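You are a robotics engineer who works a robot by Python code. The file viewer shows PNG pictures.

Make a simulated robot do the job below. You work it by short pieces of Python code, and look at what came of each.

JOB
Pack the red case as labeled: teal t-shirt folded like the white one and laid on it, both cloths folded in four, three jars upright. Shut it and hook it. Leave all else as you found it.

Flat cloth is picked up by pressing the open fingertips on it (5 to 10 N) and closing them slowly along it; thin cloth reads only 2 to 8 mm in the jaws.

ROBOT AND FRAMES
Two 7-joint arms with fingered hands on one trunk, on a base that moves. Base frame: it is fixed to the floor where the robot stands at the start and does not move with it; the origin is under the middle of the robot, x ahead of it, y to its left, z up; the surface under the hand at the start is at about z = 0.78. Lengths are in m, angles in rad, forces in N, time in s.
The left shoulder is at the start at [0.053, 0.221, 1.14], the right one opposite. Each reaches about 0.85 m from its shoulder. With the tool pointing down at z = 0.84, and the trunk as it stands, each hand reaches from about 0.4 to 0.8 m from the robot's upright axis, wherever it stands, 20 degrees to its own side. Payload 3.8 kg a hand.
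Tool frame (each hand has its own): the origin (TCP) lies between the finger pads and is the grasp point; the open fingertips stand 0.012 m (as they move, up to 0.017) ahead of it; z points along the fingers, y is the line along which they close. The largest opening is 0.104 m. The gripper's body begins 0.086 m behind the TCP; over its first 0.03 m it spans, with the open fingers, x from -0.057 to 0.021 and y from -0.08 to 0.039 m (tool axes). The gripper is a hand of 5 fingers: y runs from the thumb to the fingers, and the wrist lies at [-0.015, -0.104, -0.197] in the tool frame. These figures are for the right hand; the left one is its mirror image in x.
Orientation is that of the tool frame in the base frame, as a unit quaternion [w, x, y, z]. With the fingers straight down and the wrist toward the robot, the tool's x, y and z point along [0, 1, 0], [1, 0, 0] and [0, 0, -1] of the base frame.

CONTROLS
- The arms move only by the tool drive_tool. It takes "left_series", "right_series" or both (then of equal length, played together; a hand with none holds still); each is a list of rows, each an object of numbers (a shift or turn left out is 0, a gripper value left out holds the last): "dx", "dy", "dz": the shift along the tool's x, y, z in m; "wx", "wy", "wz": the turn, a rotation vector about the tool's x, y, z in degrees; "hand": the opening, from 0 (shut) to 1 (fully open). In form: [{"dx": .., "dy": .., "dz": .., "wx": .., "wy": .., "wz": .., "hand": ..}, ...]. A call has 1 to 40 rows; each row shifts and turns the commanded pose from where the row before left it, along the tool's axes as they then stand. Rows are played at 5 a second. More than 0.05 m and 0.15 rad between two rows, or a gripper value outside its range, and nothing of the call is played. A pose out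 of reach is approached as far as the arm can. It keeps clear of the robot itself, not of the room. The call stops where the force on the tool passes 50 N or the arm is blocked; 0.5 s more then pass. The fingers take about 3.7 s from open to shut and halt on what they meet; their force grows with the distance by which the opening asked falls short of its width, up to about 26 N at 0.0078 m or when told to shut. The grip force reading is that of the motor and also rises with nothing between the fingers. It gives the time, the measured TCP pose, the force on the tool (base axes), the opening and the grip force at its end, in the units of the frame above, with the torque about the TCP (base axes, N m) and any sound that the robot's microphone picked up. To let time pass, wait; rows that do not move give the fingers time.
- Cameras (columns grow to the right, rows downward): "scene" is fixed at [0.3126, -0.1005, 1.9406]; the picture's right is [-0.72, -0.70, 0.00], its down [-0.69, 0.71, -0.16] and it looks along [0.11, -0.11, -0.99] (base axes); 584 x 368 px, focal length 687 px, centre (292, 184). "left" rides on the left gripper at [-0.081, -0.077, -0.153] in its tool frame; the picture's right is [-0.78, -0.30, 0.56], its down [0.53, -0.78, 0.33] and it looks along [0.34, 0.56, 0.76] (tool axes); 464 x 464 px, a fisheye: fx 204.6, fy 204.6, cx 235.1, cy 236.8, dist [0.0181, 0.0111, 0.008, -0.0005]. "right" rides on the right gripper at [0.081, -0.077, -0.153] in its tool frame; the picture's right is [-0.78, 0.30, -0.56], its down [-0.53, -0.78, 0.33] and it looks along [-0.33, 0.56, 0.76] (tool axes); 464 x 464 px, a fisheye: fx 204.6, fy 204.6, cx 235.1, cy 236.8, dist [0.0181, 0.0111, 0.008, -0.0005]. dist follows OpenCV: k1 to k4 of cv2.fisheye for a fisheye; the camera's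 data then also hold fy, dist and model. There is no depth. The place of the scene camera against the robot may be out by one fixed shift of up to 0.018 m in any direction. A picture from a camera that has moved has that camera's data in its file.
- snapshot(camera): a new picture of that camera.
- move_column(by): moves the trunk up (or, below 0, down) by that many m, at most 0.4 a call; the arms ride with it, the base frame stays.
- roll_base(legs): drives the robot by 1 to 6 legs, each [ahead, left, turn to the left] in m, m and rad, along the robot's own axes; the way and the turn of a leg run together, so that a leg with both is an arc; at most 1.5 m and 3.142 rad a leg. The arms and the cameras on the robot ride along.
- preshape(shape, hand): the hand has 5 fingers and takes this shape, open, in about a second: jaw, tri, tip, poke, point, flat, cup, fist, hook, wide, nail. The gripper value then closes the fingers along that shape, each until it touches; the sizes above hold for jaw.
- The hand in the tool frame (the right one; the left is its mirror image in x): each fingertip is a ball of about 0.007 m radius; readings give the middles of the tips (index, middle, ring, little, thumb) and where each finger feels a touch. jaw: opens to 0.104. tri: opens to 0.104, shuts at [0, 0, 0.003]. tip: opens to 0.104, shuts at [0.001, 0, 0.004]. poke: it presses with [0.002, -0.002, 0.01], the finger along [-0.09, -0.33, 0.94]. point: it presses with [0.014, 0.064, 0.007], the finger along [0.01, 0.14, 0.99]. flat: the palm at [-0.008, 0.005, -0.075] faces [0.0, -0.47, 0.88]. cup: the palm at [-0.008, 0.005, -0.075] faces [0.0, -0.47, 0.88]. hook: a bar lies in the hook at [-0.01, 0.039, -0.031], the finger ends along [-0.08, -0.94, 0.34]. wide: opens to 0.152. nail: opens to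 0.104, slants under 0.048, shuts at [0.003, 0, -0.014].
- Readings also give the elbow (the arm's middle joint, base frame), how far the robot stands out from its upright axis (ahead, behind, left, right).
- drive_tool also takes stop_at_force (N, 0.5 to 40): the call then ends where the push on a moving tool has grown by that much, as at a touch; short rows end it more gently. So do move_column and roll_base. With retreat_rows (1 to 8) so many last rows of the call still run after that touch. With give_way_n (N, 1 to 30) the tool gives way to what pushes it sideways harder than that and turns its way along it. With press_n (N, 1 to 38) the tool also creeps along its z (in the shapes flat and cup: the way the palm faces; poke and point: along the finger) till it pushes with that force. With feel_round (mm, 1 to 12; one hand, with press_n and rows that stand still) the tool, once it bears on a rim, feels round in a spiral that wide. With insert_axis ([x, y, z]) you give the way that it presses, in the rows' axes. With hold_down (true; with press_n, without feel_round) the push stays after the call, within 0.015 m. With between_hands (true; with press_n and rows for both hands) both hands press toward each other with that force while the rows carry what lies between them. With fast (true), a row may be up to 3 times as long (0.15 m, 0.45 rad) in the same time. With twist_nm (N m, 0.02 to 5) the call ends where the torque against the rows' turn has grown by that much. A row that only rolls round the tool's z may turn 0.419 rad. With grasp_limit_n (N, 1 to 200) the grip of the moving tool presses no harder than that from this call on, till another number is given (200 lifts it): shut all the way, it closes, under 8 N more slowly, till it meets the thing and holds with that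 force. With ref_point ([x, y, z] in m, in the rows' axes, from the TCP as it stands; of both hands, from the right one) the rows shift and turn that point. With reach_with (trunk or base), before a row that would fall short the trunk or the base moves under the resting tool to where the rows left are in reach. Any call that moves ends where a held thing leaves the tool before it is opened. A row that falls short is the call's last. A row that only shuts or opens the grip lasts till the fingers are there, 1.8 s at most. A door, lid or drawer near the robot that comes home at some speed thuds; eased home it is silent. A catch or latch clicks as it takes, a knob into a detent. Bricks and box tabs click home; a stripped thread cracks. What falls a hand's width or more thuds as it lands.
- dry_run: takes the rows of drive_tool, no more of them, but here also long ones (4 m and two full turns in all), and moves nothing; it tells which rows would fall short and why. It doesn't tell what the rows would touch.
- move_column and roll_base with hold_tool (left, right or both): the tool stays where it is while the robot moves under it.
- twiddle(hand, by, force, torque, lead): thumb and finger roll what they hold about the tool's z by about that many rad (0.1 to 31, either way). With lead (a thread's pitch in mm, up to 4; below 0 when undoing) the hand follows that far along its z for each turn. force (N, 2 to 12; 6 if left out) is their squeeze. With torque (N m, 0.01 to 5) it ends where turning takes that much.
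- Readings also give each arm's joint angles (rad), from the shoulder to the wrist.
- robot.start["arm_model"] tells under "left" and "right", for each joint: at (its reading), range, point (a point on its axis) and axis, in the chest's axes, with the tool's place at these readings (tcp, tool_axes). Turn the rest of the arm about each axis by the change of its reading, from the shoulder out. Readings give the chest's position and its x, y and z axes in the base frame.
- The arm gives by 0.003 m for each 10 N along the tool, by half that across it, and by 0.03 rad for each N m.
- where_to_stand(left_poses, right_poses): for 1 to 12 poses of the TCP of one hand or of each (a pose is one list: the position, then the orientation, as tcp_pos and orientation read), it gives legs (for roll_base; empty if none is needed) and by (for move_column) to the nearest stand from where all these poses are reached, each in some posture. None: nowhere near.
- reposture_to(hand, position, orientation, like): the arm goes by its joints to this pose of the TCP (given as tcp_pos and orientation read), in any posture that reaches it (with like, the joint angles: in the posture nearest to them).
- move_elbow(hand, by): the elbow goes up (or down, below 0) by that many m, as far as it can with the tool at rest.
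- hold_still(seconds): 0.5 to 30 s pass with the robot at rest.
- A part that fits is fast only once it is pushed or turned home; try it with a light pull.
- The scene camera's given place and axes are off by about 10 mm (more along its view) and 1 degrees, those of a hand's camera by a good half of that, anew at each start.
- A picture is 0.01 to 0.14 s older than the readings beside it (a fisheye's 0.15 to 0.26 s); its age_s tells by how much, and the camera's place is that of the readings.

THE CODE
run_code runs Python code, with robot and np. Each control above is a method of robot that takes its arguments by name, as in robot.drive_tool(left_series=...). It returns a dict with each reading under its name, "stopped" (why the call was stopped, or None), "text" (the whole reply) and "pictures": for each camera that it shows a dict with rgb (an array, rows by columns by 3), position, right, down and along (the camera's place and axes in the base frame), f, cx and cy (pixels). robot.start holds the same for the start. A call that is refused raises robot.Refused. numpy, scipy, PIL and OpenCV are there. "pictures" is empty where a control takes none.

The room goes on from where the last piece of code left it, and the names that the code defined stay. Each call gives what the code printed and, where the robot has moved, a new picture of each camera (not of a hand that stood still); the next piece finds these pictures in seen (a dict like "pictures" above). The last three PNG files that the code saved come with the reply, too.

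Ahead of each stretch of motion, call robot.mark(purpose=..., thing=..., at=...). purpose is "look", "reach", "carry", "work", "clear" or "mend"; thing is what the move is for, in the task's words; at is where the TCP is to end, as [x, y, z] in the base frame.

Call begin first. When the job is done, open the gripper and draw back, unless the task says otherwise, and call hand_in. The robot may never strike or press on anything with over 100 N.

Request:
begin()

```text
The code runs in /workdir/runs/start0.
clock: 0.0
left_tcp_pos: [0.492, 0.0237, 0.9684]
left_orientation: [-0.001, 0.708, 0.706, -0.004]
left_ft_force: [0.0, 0.0, 0.0]
left_moment: [0.0, 0.0, 0.0]
left_finger_gap: 0.1036
left_finger_force: 0.1
left_shape: jaw
left_fingertips: [[-0.0061, 0.059, 0.0035], [0.0117, 0.0592, 0.004], [0.028, 0.0601, 0.0005], [0.0434, 0.0571, -0.0189], [-0.0002, -0.0591, 0.0019]]
left_joint angles: [1.449, 0.539, -1.222, 2.014, 0.806, -1.703, 1.279]
left_elbow: [0.31, 0.347, 1.078]
right_tcp_pos: [0.4705, -0.3594, 1.0399]
right_orientation: [-0.002, 0.707, 0.707, 0.004]
right_ft_force: [0.0, 0.0, 0.0]
right_moment: [0.0, 0.0, 0.0]
right_finger_gap: 0.1036
right_finger_force: 0.0
right_shape: jaw
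right_fingertips: [[0.0062, 0.0577, 0.0038], [-0.0111, 0.0585, 0.0038], [-0.0274, 0.0586, 0.0003], [-0.0431, 0.0568, -0.019], [-0.0004, -0.0595, 0.0026]]
right_joint angles: [0.428, 1.791, -0.08, 2.096, 1.529, -1.068, 0.574]
right_elbow: [0.064, -0.5071, 1.2071]
trunk travel left (down, up): [-0.218, 0.238]
robot x, y, heading: [-0.0001, 0.0011, -0.001]
stands out: [0.57, 0.32, 0.41, 0.58]
chest position: [0.0134, -0.0002, 1.1455]
chest axes: [[0.9889, 0.0, -0.1489], [0.0, 1.0, 0.0001], [0.1489, -0.0001, 0.9889]]
at 0 s; pictures: scene, right, left
```

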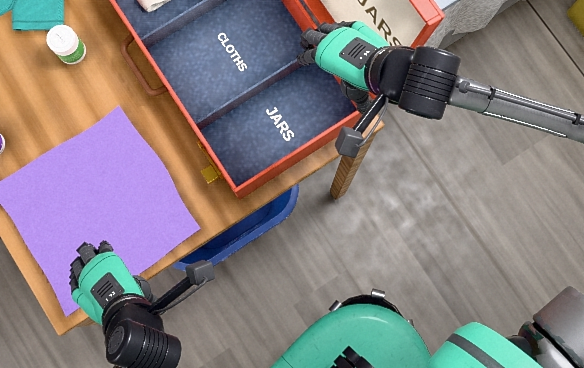

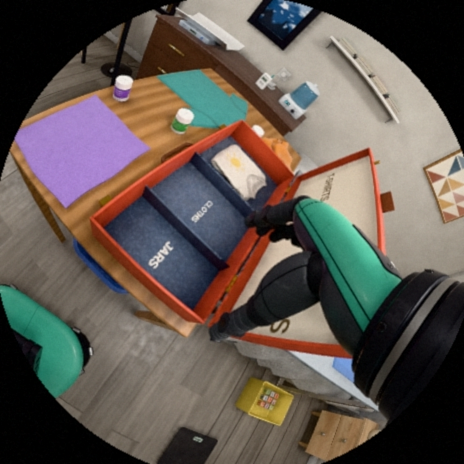

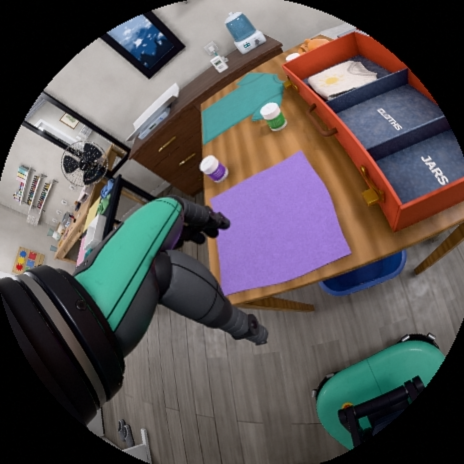

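```python
import numpy as np, cv2, json
from PIL import Image
from scipy.spatial.transform import Rotation as Rot
S=robot.start
print(S.keys())
for k,v in S['pictures'].items():
    print(k,{a:(b if a!='rgb' else b.shape) for a,b in v.items()})
print(S['arm_model'])
def save(p,name,s=3,crop=None):
    im=p['rgb'] if isinstance(p,dict) else p
    if crop: im=im[crop[1]:crop[3],crop[0]:crop[2]]
    Image.fromarray(np.ascontiguousarray(im)).resize((int(im.shape[1]*s),int(im.shape[0]*s)),Image.LANCZOS).save(name)
P0=S['pictures']
save(P0['scene'],'a.png',2.5);save(P0['left'],'b.png',3);save(P0['right'],'c.png',3)
```

```text
dict_keys(['stopped', 'text', 'clock', 'left_tcp_pos', 'left_orientation', 'left_ft_force', 'left_moment', 'left_finger_gap', 'left_finger_force', 'left_shape', 'left_fingertips', 'left_joint angles', 'left_elbow', 'right_tcp_pos', 'right_orientation', 'right_ft_force', 'right_moment', 'right_finger_gap', 'right_finger_force', 'right_shape', 'right_fingertips', 'right_joint angles', 'right_elbow', 'trunk travel left (down, up)', 'robot x, y, heading', 'stands out', 'chest position', 'chest axes', 'pictures', 'arm_model'])
scene {'position': array([ 0.3126, -0.1005,  1.9406]), 'right': array([-0.7178, -0.6963,  0.    ]), 'down': array([-0.6878,  0.7091, -0.1551]), 'along': array([ 0.108 , -0.1114, -0.9879]), 'f': 686.7, 'cx': 292.0, 'cy': 184.0, 'age_s': 0.089, 'rgb': (368, 584, 3)}
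right {'position': array([ 0.3932, -0.2805,  1.1937]), 'right': array([ 0.2956, -0.7802,  0.5513]), 'down': array([-0.7756, -0.533 , -0.3384]), 'along': array([ 0.5578, -0.3276, -0.7626]), 'f': 204.6, 'cx': 235.1, 'cy': 236.8, 'fy': 204.6, 'dist': array([ 0.0181,  0.0111,  0.008 , -0.0005]), 'model': 'fisheye', 'age_s': 0.233, 'rgb': (464, 464, 3)}
left {'position': array([ 0.416 , -0.0571,  1.122 ]), 'right': array([-0.3002, -0.7793, -0.5501]), 'down': array([-0.7796,  0.5328, -0.3292]), 'along': array([ 0.5496,  0.3301, -0.7675]), 'f': 204.6, 'cx': 235.1, 'cy': 236.8, 'fy': 204.6, 'dist': array([ 0.0181,  0.0111,  0.008 , -0.0005]), 'model': 'fisheye', 'age_s': 0.2, 'rgb': (464, 464, 3)}
{'left': {'at': [1.44827, 0.53966, -1.22086, 2.01376, 0.80721, -1.70274, 1.27933], 'range': [[-1.15192, 2.96706], [-0.40143, 2.56563], [-2.56563, 2.56563], [0.03491, 2.51327], [-2.86234, 2.86234], [-2.00713, 2.00713], [-3.00197, 3.00197]], 'point': [[0.0397, 0.1522, 0.0002], [0.0397, 0.2212, 0.0002], [0.1143, 0.2662, -0.009], [0.3038, 0.3474, -0.022], [0.3442, 0.2514, 0.0101], [0.3678, 0.0399, 0.0768], [0.4068, 0.0396, 0.0381]], 'axis': [[0.0, -1.0, 0.0001], [0.122, 0.0001, 0.9925], [-0.8515, -0.5138, 0.1047], [0.0602, -0.2941, -0.9539], [-0.1057, 0.9484, -0.2991], [-0.6753, -0.2892, -0.6785], [-0.7097, 0.0044, 0.7045]], 'slides': [False, False, False, False, False, False, False], 'tcp': [0.4993, 0.0238, -0.1034], 'tool_axes': [[0.0017, 1.0, -0.0045], [0.9898, -0.001, 0.1428], [0.1428, -0.0047, -0.9897]]}, 'right': {'at': [0.42691, 1.79088, -0.07959, 2.09666, 1.52926, -1.06884, 0.57352], 'range': [[-1.15192, 2.96706], [-0.40143, 2.56563], [-2.56563, 2.56563], [0.03491, 2.51327], [-2.86234, 2.86234], [-2.00713, 2.00713], [-3.00197, 3.00197]], 'point': [[0.0397, -0.152, 0.0002], [0.0397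, -0.221, 0.0002], [0.0318, -0.3065, 0.0177], [0.0411, -0.5065, 0.0684], [0.1427, -0.4819, 0.0992], [0.3341, -0.376, 0.143], [0.3735, -0.3756, 0.1046]], 'axis': [[0.0, -1.0, 0.0001], [-0.9101, 0.0, -0.4143], [-0.0904, -0.9759, 0.1987], [-0.3307, 0.2177, 0.9183], [0.8579, 0.4749, 0.1964], [0.3792, -0.8429, 0.3817], [0.7168, 0.0068, -0.6973]], 'slides': [False, False, False, False, False, False, False], 'tcp': [0.4674, -0.3593, -0.0358], 'tool_axes': [[-0.0011, 1.0, 0.0086], [0.9883, -0.0003, 0.1528], [0.1528, 0.0087, -0.9882]]}}
at 0 s; pictures: a.png, b.png, c.png
```

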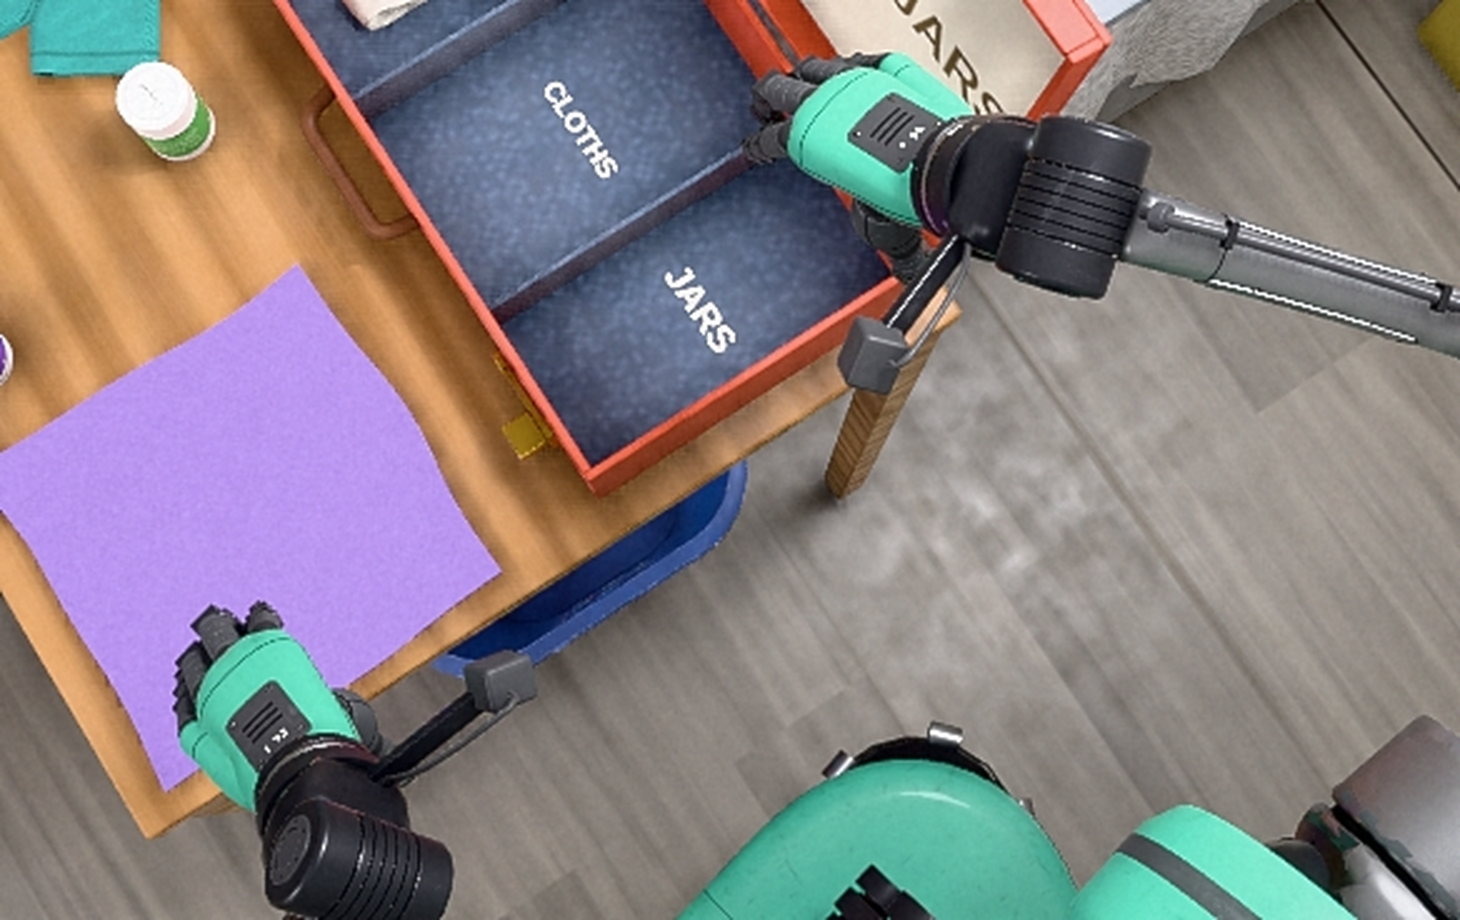

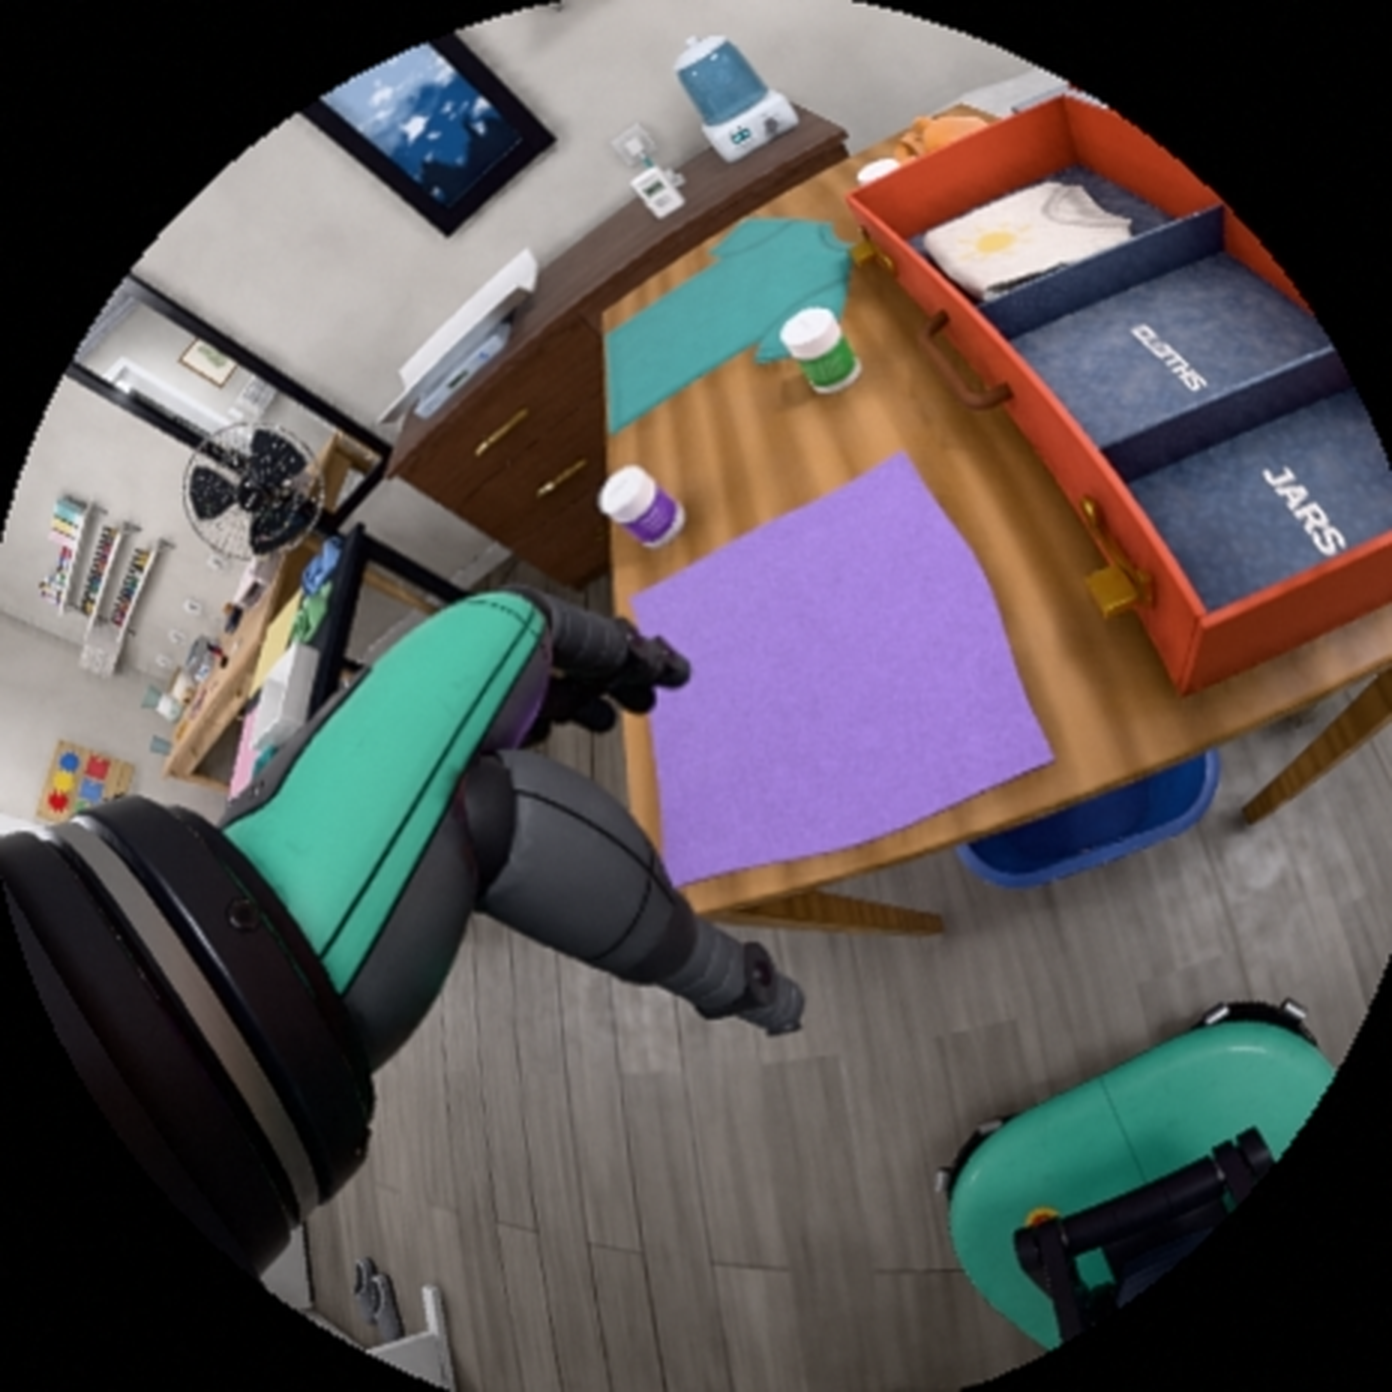

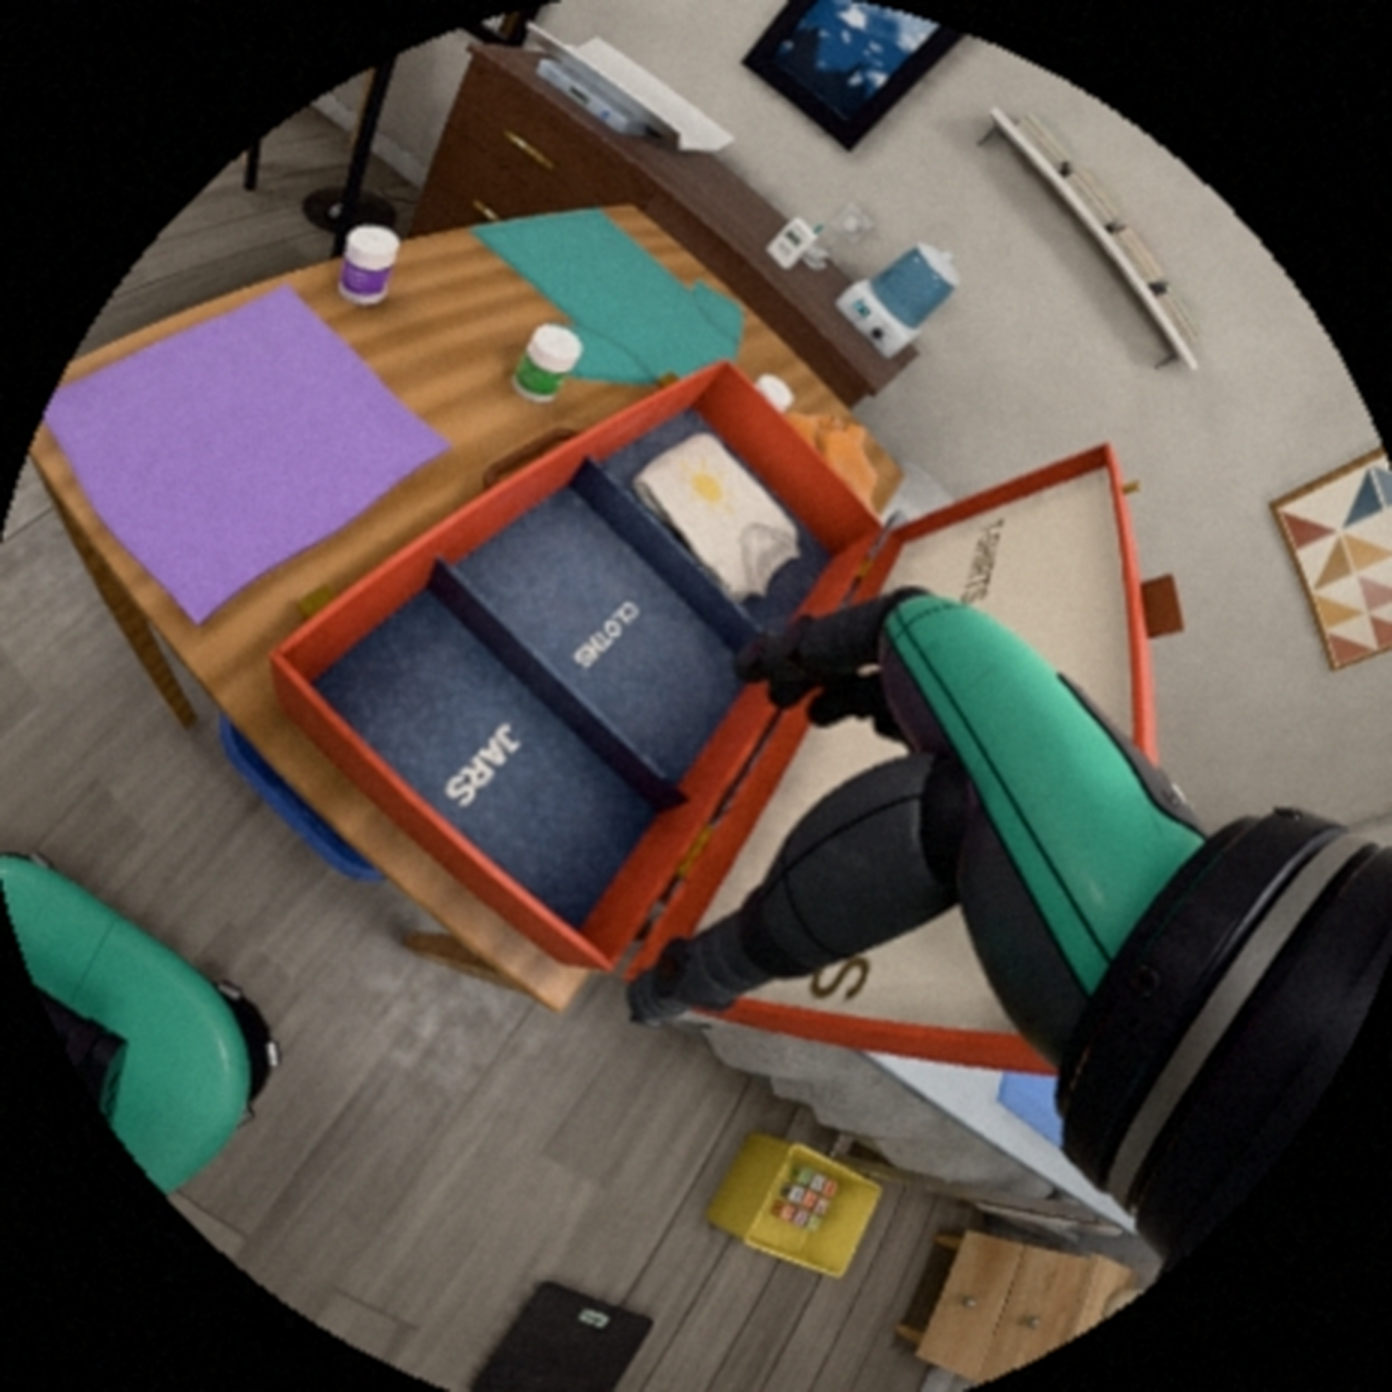

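```python
def cam_R(p): 
    M=np.array([p['right'],p['down'],p['along']],float)
    u,s,vt=np.linalg.svd(M); return u@vt
def proj(p,X):
    X=np.asarray(X,float); c=(X-p['position'])@cam_R(p).T
    if p.get('model')=='fisheye':
        r=np.hypot(c[...,0],c[...,1]); th=np.arctan2(r,c[...,2]); k=p['dist']
        td=th*(1+k[0]*th**2+k[1]*th**4+k[2]*th**6+k[3]*th**8)
        s=td/np.maximum(r,1e-9)
        return np.stack([p['f']*c[...,0]*s+p['cx'],p['fy']*c[...,1]*s+p['cy']],-1)
    return np.stack([p['f']*c[...,0]/c[...,2]+p['cx'],p['f']*c[...,1]/c[...,2]+p['cy']],-1)
def ray(p,uv):
    x=(uv[0]-p['cx'])/p['f']; y=(uv[1]-p['cy'])/p.get('fy',p['f'])
    if p.get('model')=='fisheye':
        td=np.hypot(x,y); k=p['dist']; th=td
        for _ in range(30):
            f=th*(1+k[0]*th**2+k[1]*th**4+k[2]*th**6+k[3]*th**8)-td
            th-=f/(1+3*k[0]*th**2+5*k[1]*th**4+7*k[2]*th**6+9*k[3]*th**8)
        d=np.array([np.sin(th)*x/max(td,1e-9),np.sin(th)*y/max(td,1e-9),np.cos(th)])
    else: d=np.array([x,y,1.]); d/=np.linalg.norm(d)
    return cam_R(p).T@d
def hit(p,uv,z):
    d=ray(p,uv); return p['position']+d*(z-p['position'][2])/d[2]
def tri(obs):
    A=np.zeros((3,3));b=np.zeros(3)
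    for p,uv in obs:
        d=ray(p,uv);M=np.eye(3)-np.outer(d,d);A+=M;b+=M@p['position']
    X=np.linalg.solve(A,b)
    return X,[np.round(proj(p,X)-np.array(uv),1).tolist() for p,uv in obs]
def ortho(p,z,xr,yr,res=0.001,name=None,grid=0.1,T=None):
    # picture: up=+x, left=+y  (in frame T: (origin, yaw))
    xs=np.arange(xr[1],xr[0],-res); ys=np.arange(yr[1],yr[0],-res)
    X,Y=np.meshgrid(xs,ys,indexing='ij')
    if T is not None:
        c,s=np.cos(T[1]),np.sin(T[1]); X,Y=T[0][0]+c*X-s*Y,T[0][1]+s*X+c*Y
    W=np.stack([X,Y,np.full_like(X,z)],-1); uv=proj(p,W).astype(np.float32)
    im=cv2.remap(np.ascontiguousarray(p['rgb']),uv[...,0],uv[...,1],cv2.INTER_CUBIC)
    if grid:
        for x in np.arange(np.ceil(xr[0]/grid)*grid,xr[1],grid):
            r=int(round((xr[1]-x)/res)); ov=im.copy(); cv2.line(ov,(0,r),(im.shape[1],r),(255,255,255),1); im=cv2.addWeighted(ov,.35,im,.65,0); cv2.putText(im,'%.2f'%x,(2,r-2),0,.45,(255,255,0),1)
        for y in np.arange(np.ceil(yr[0]/grid)*grid,yr[1],grid):
            c=int(round((yr[1]-y)/res)); ov=im.copy(); cv2.line(ov,(c,0),(c,im.shape[0]),(255,255,255),1); im=cv2.addWeighted(ov,.35,im,.65,0); cv2.putText(im,'%.2f'%y,(c+2,12),0,.45,(255,255,0),1)
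    if name: Image.fromarray(im).save(name)
    return im
for n,k in zip('abc',['scene','left','right']):
    ortho(P0[k],0.78,(0.1,1.7),(-1.1,0.5),0.0015,n+'.png')
sc,L,R=P0['scene'],P0['left'],P0['right']
print(tri([(sc,(298/2.5,265/2.5)),(L,(903/3,452/3)),(R,(452/3,447/3))]))
print(tri([(sc,(501/2.5,571/2.5)),(L,(1053/3,760/3)),(R,(200/3,623/3))]))
print(tri([(sc,(590/2.5,474/2.5)),(L,(1202/3,620/3)),(R,(276/3,655/3))]))
print(tri([(sc,(155/2.5,97/2.5)),(L,(810/3,329/3)),(R,(556/3,343/3))]))
print(tri([(L,(850/3,197/3)),(R,(727/3,364/3))]))
```

```text
(array([ 0.75489504, -0.13367046,  0.78814425]), [[2.9, -8.0], [-2.6, -1.1], [-5.7, 1.4]])
(array([ 0.50675716, -0.08288429,  0.77741336]), [[2.4, -9.5], [-5.4, 1.0], [-5.5, 3.0]])
(array([ 0.49498882, -0.16710249,  0.86448473]), [[2.7, -9.2], [-3.5, 2.0], [-7.0, 1.0]])
(array([ 0.88291456, -0.14422743,  0.84696897]), [[3.1, -6.7], [-3.0, -2.0], [-5.2, 1.8]])
(array([ 1.05980268, -0.29699004,  0.84950526]), [[-2.2, -2.1], [-1.4, 2.3]])
at 0 s; pictures: a.png, b.png, c.png
```

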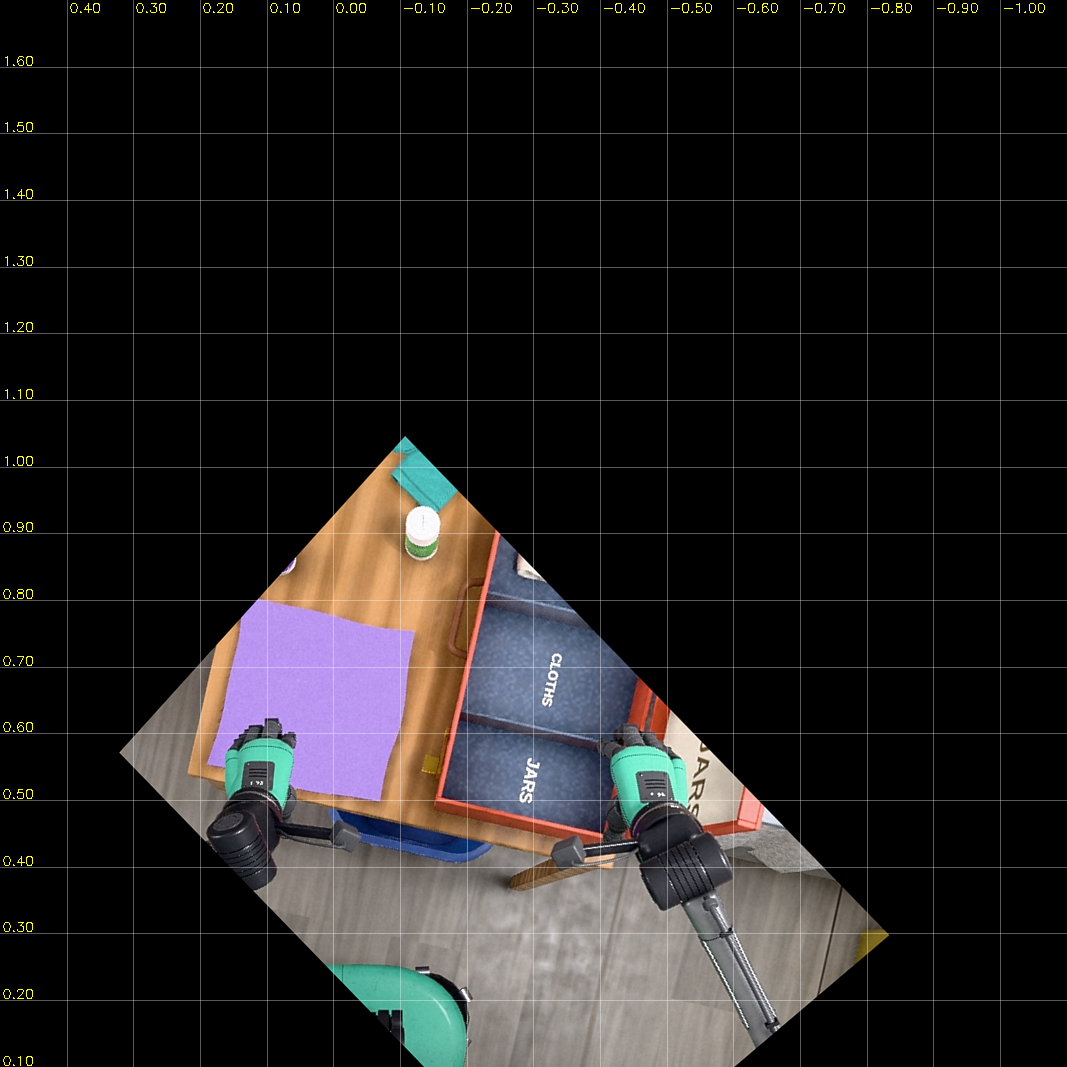

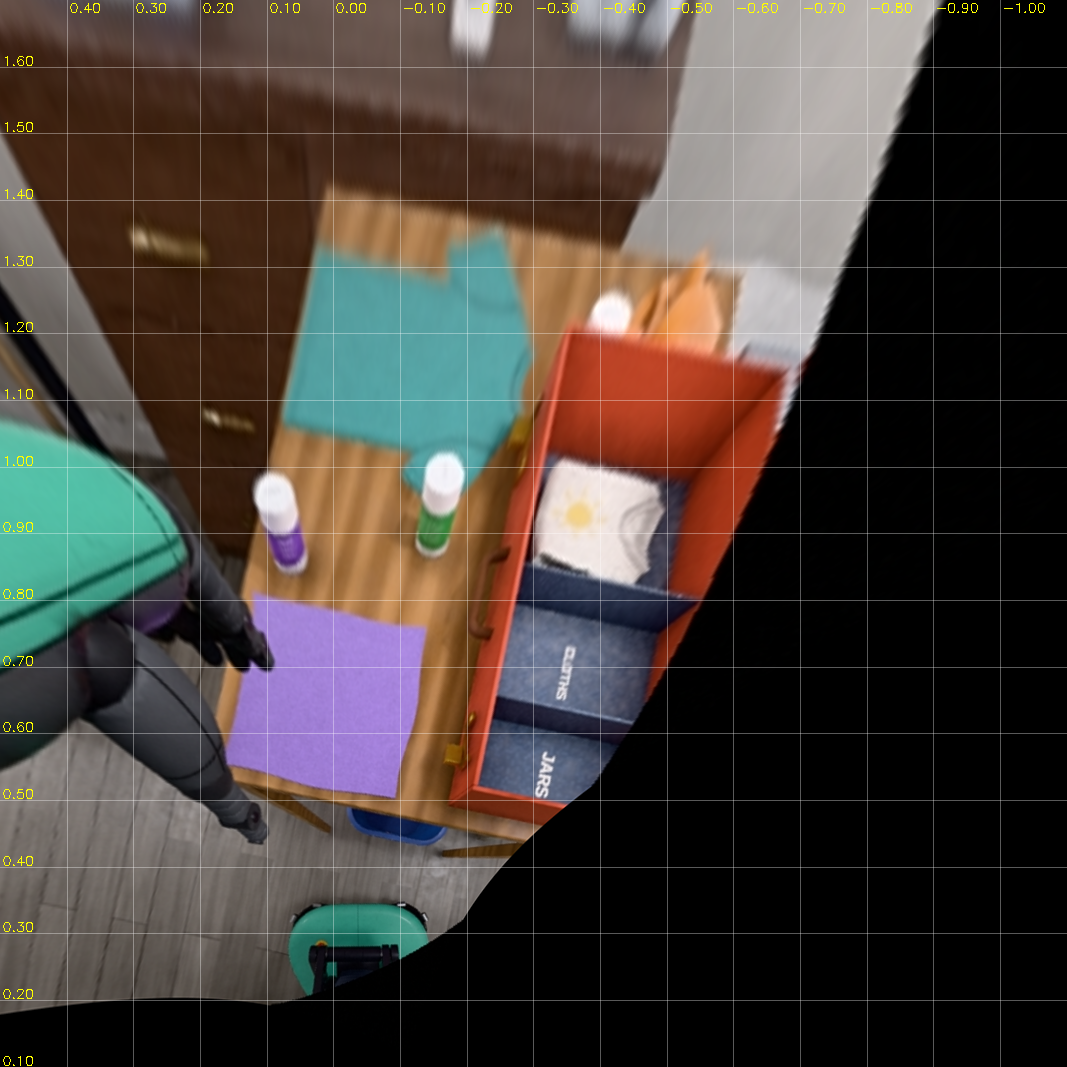

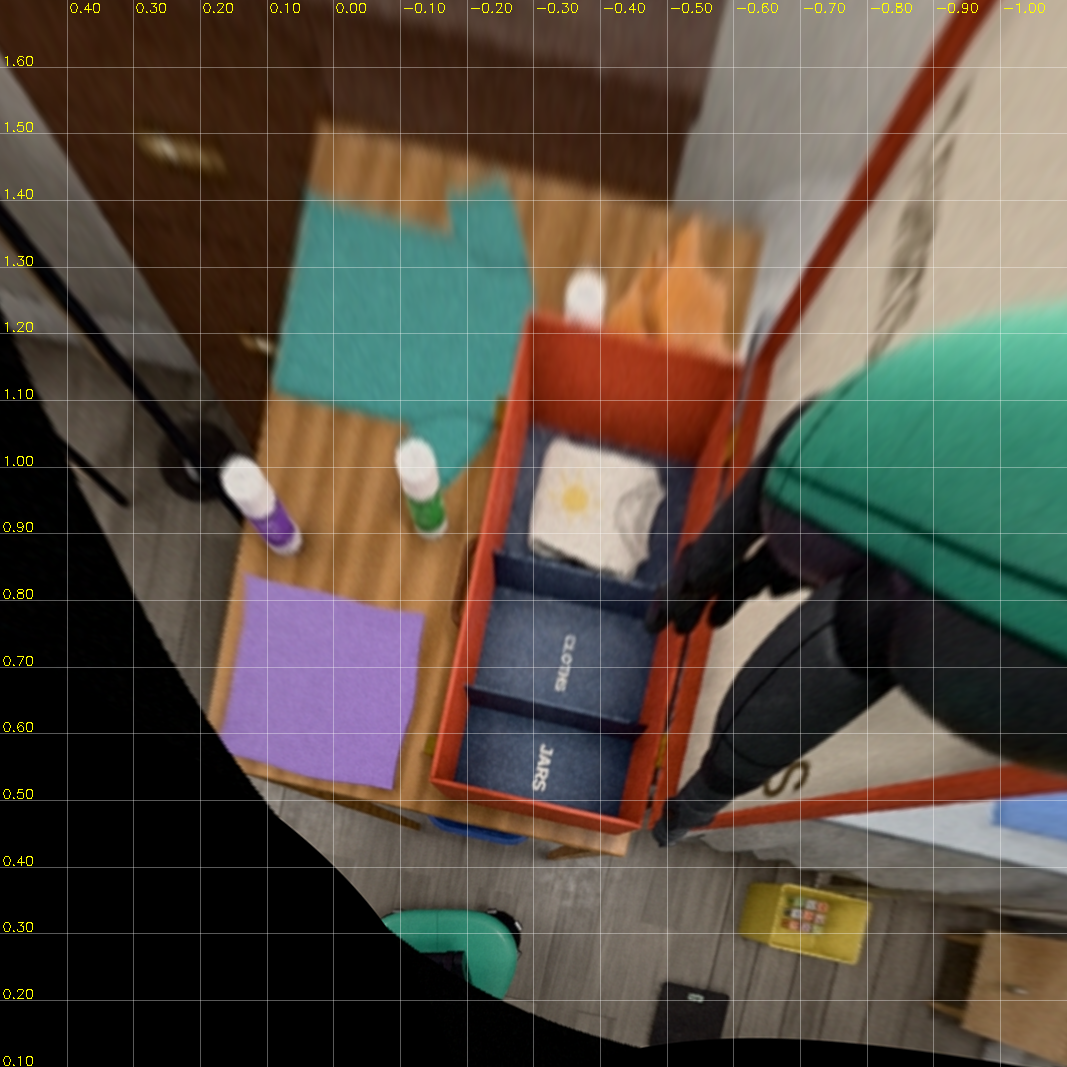

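```python
a=ortho(L,0.0,(-1.0,3.0),(-1.5,2.5),0.004,'a.png',grid=0.5)
b=ortho(R,0.0,(-1.0,3.0),(-2.5,1.5),0.004,'b.png',grid=0.5)
i1=cv2.resize(L['rgb'][20:130,270:420],None,fx=6,fy=6,interpolation=cv2.INTER_CUBIC)
i2=cv2.resize(R['rgb'][110:220,190:340],None,fx=6,fy=6,interpolation=cv2.INTER_CUBIC)
Image.fromarray(np.vstack([i1,i2])).save('c.png')
```

```text
at 0 s; pictures: a.png, b.png, c.png
```

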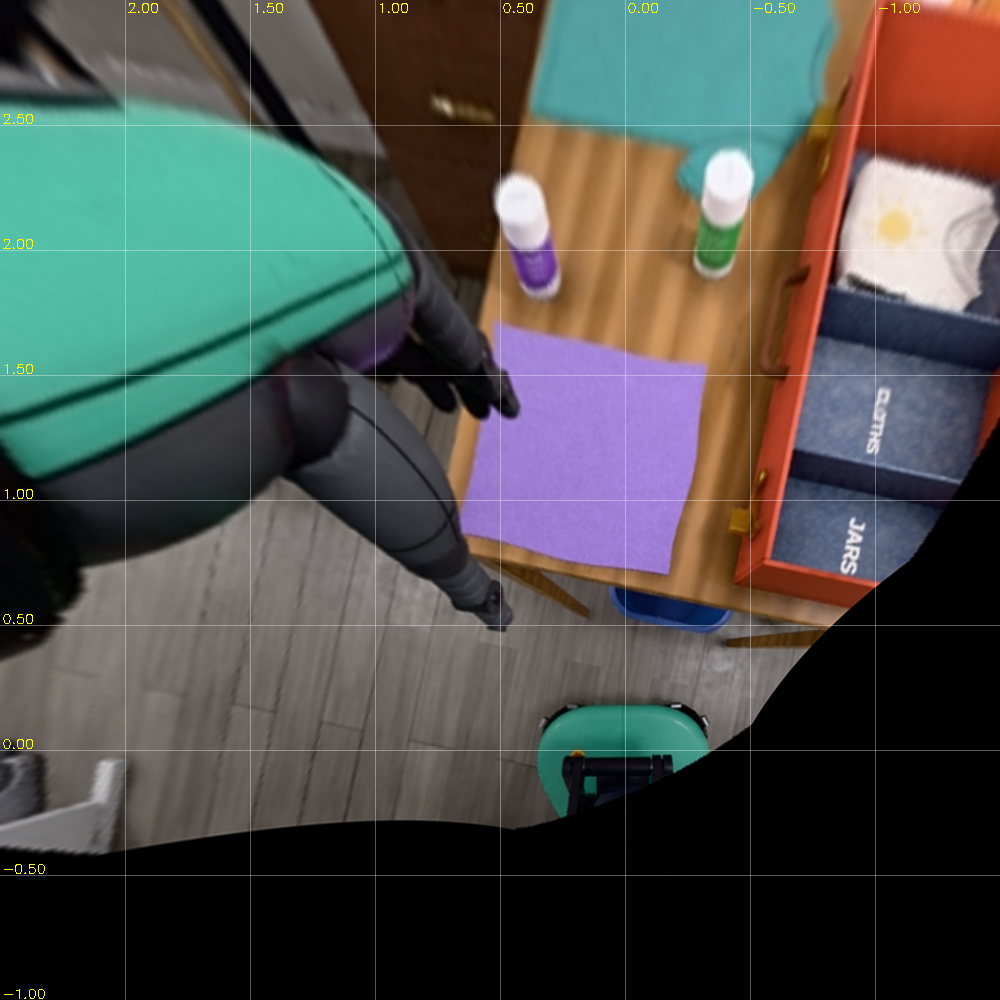

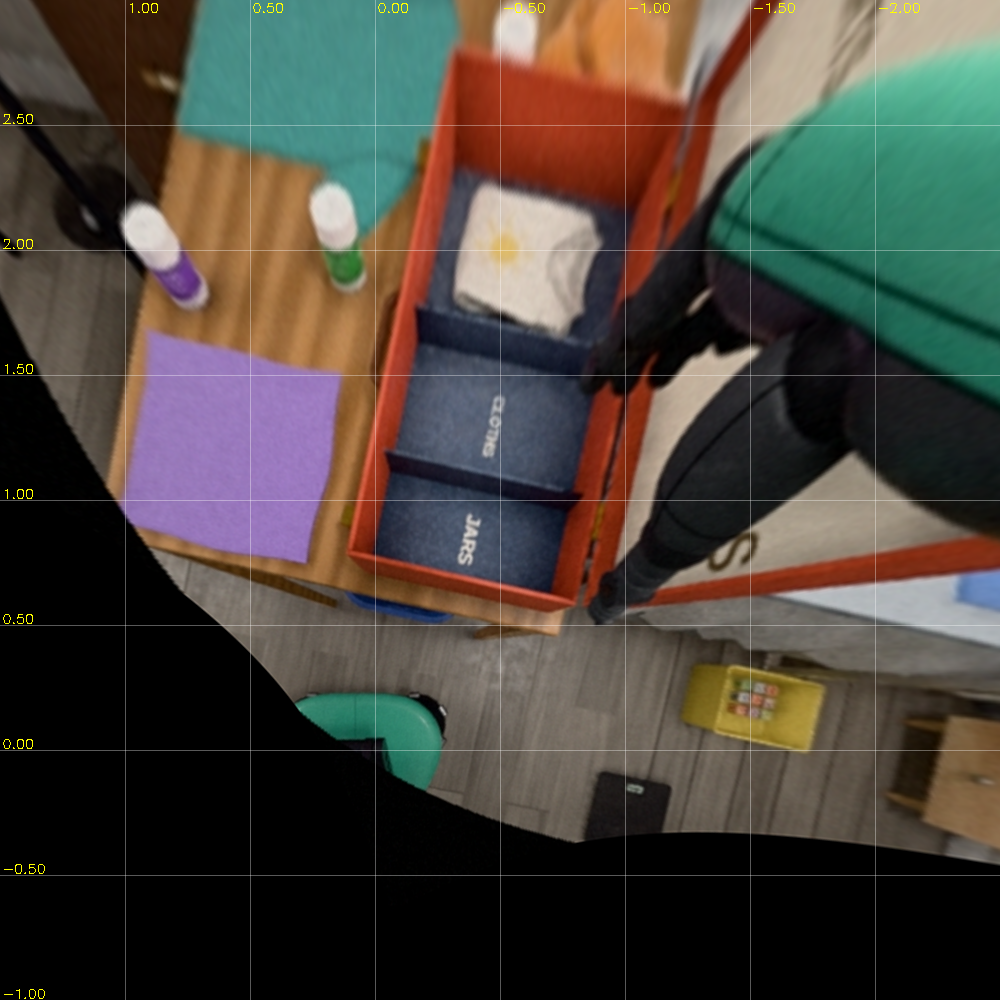

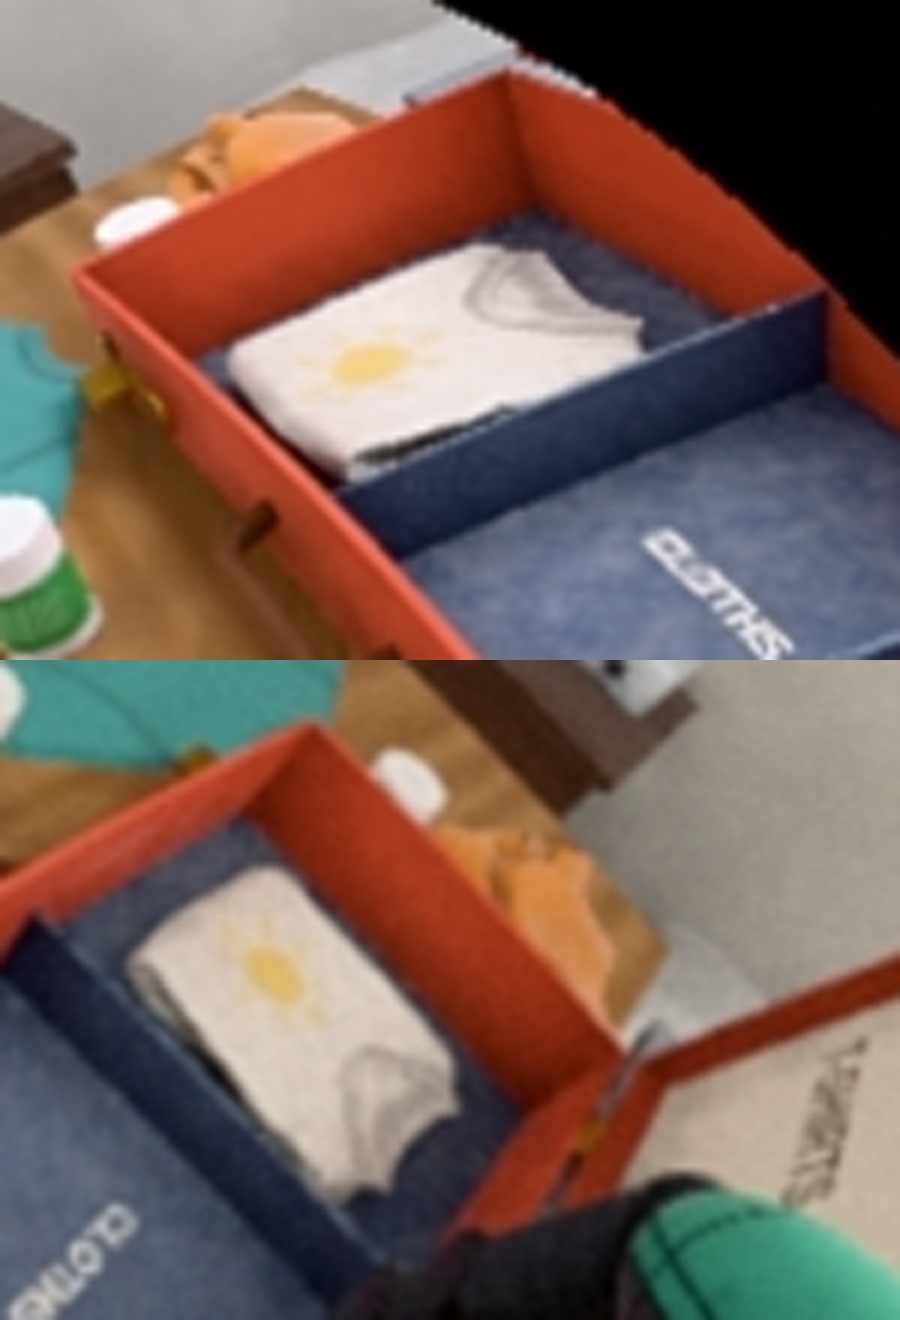

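```python
def zoom(p,box,s,name=None,step=10,pts=None,gain=1.0):
    im=p['rgb'] if isinstance(p,dict) else p
    x0,y0,x1,y1=[int(round(b)) for b in box]
    pad=cv2.copyMakeBorder(np.ascontiguousarray(im),300,300,300,300,cv2.BORDER_CONSTANT)
    c=pad[y0+300:y1+300,x0+300:x1+300]
    if gain!=1: c=(255*(c/255.)**(1/gain)).astype(np.uint8)
    o=cv2.resize(c,None,fx=s,fy=s,interpolation=cv2.INTER_CUBIC)
    if step:
        for x in range((x0//step+1)*step,x1,step):
            X=int((x-x0)*s); cv2.line(o,(X,0),(X,6),(255,255,0),1); cv2.putText(o,str(x),(X-10,18),0,.35,(255,255,0),1)
        for y in range((y0//step+1)*step,y1,step):
            Y=int((y-y0)*s); cv2.line(o,(0,Y),(6,Y),(255,255,0),1); cv2.putText(o,str(y),(8,Y+4),0,.35,(255,255,0),1)
    if pts is not None:
        for q in pts: cv2.drawMarker(o,(int((q[0]-x0)*s),int((q[1]-y0)*s)),(255,0,255),cv2.MARKER_CROSS,9,1)
    if name: Image.fromarray(o).save(name)
    return o
def qR(q): return Rot.from_quat([q[1],q[2],q[3],q[0]]).as_matrix()
def Rq(M):
    q=Rot.from_matrix(M).as_quat(); return [float(q[3]),float(q[0]),float(q[1]),float(q[2])]
def tips(r,h): return np.array(r[h+'_tcp_pos'])+np.array(r[h+'_fingertips'])@qR(r[h+'_orientation']).T
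zoom(L,(184,20,464,360),4,'a.png',20,proj(L,tips(S,'left')),1.2)
zoom(R,(0,50,320,360),4,'b.png',20,proj(R,tips(S,'right')),1.3)
zoom(sc,(0,0,460,350),3,'c.png',20,np.vstack([proj(sc,tips(S,'right')),proj(sc,tips(S,'left')),proj(sc,L['position'])[None],proj(sc,R['position'])[None]]),1.2)
```

```text
at 0 s; pictures: a.png, b.png, c.png
```

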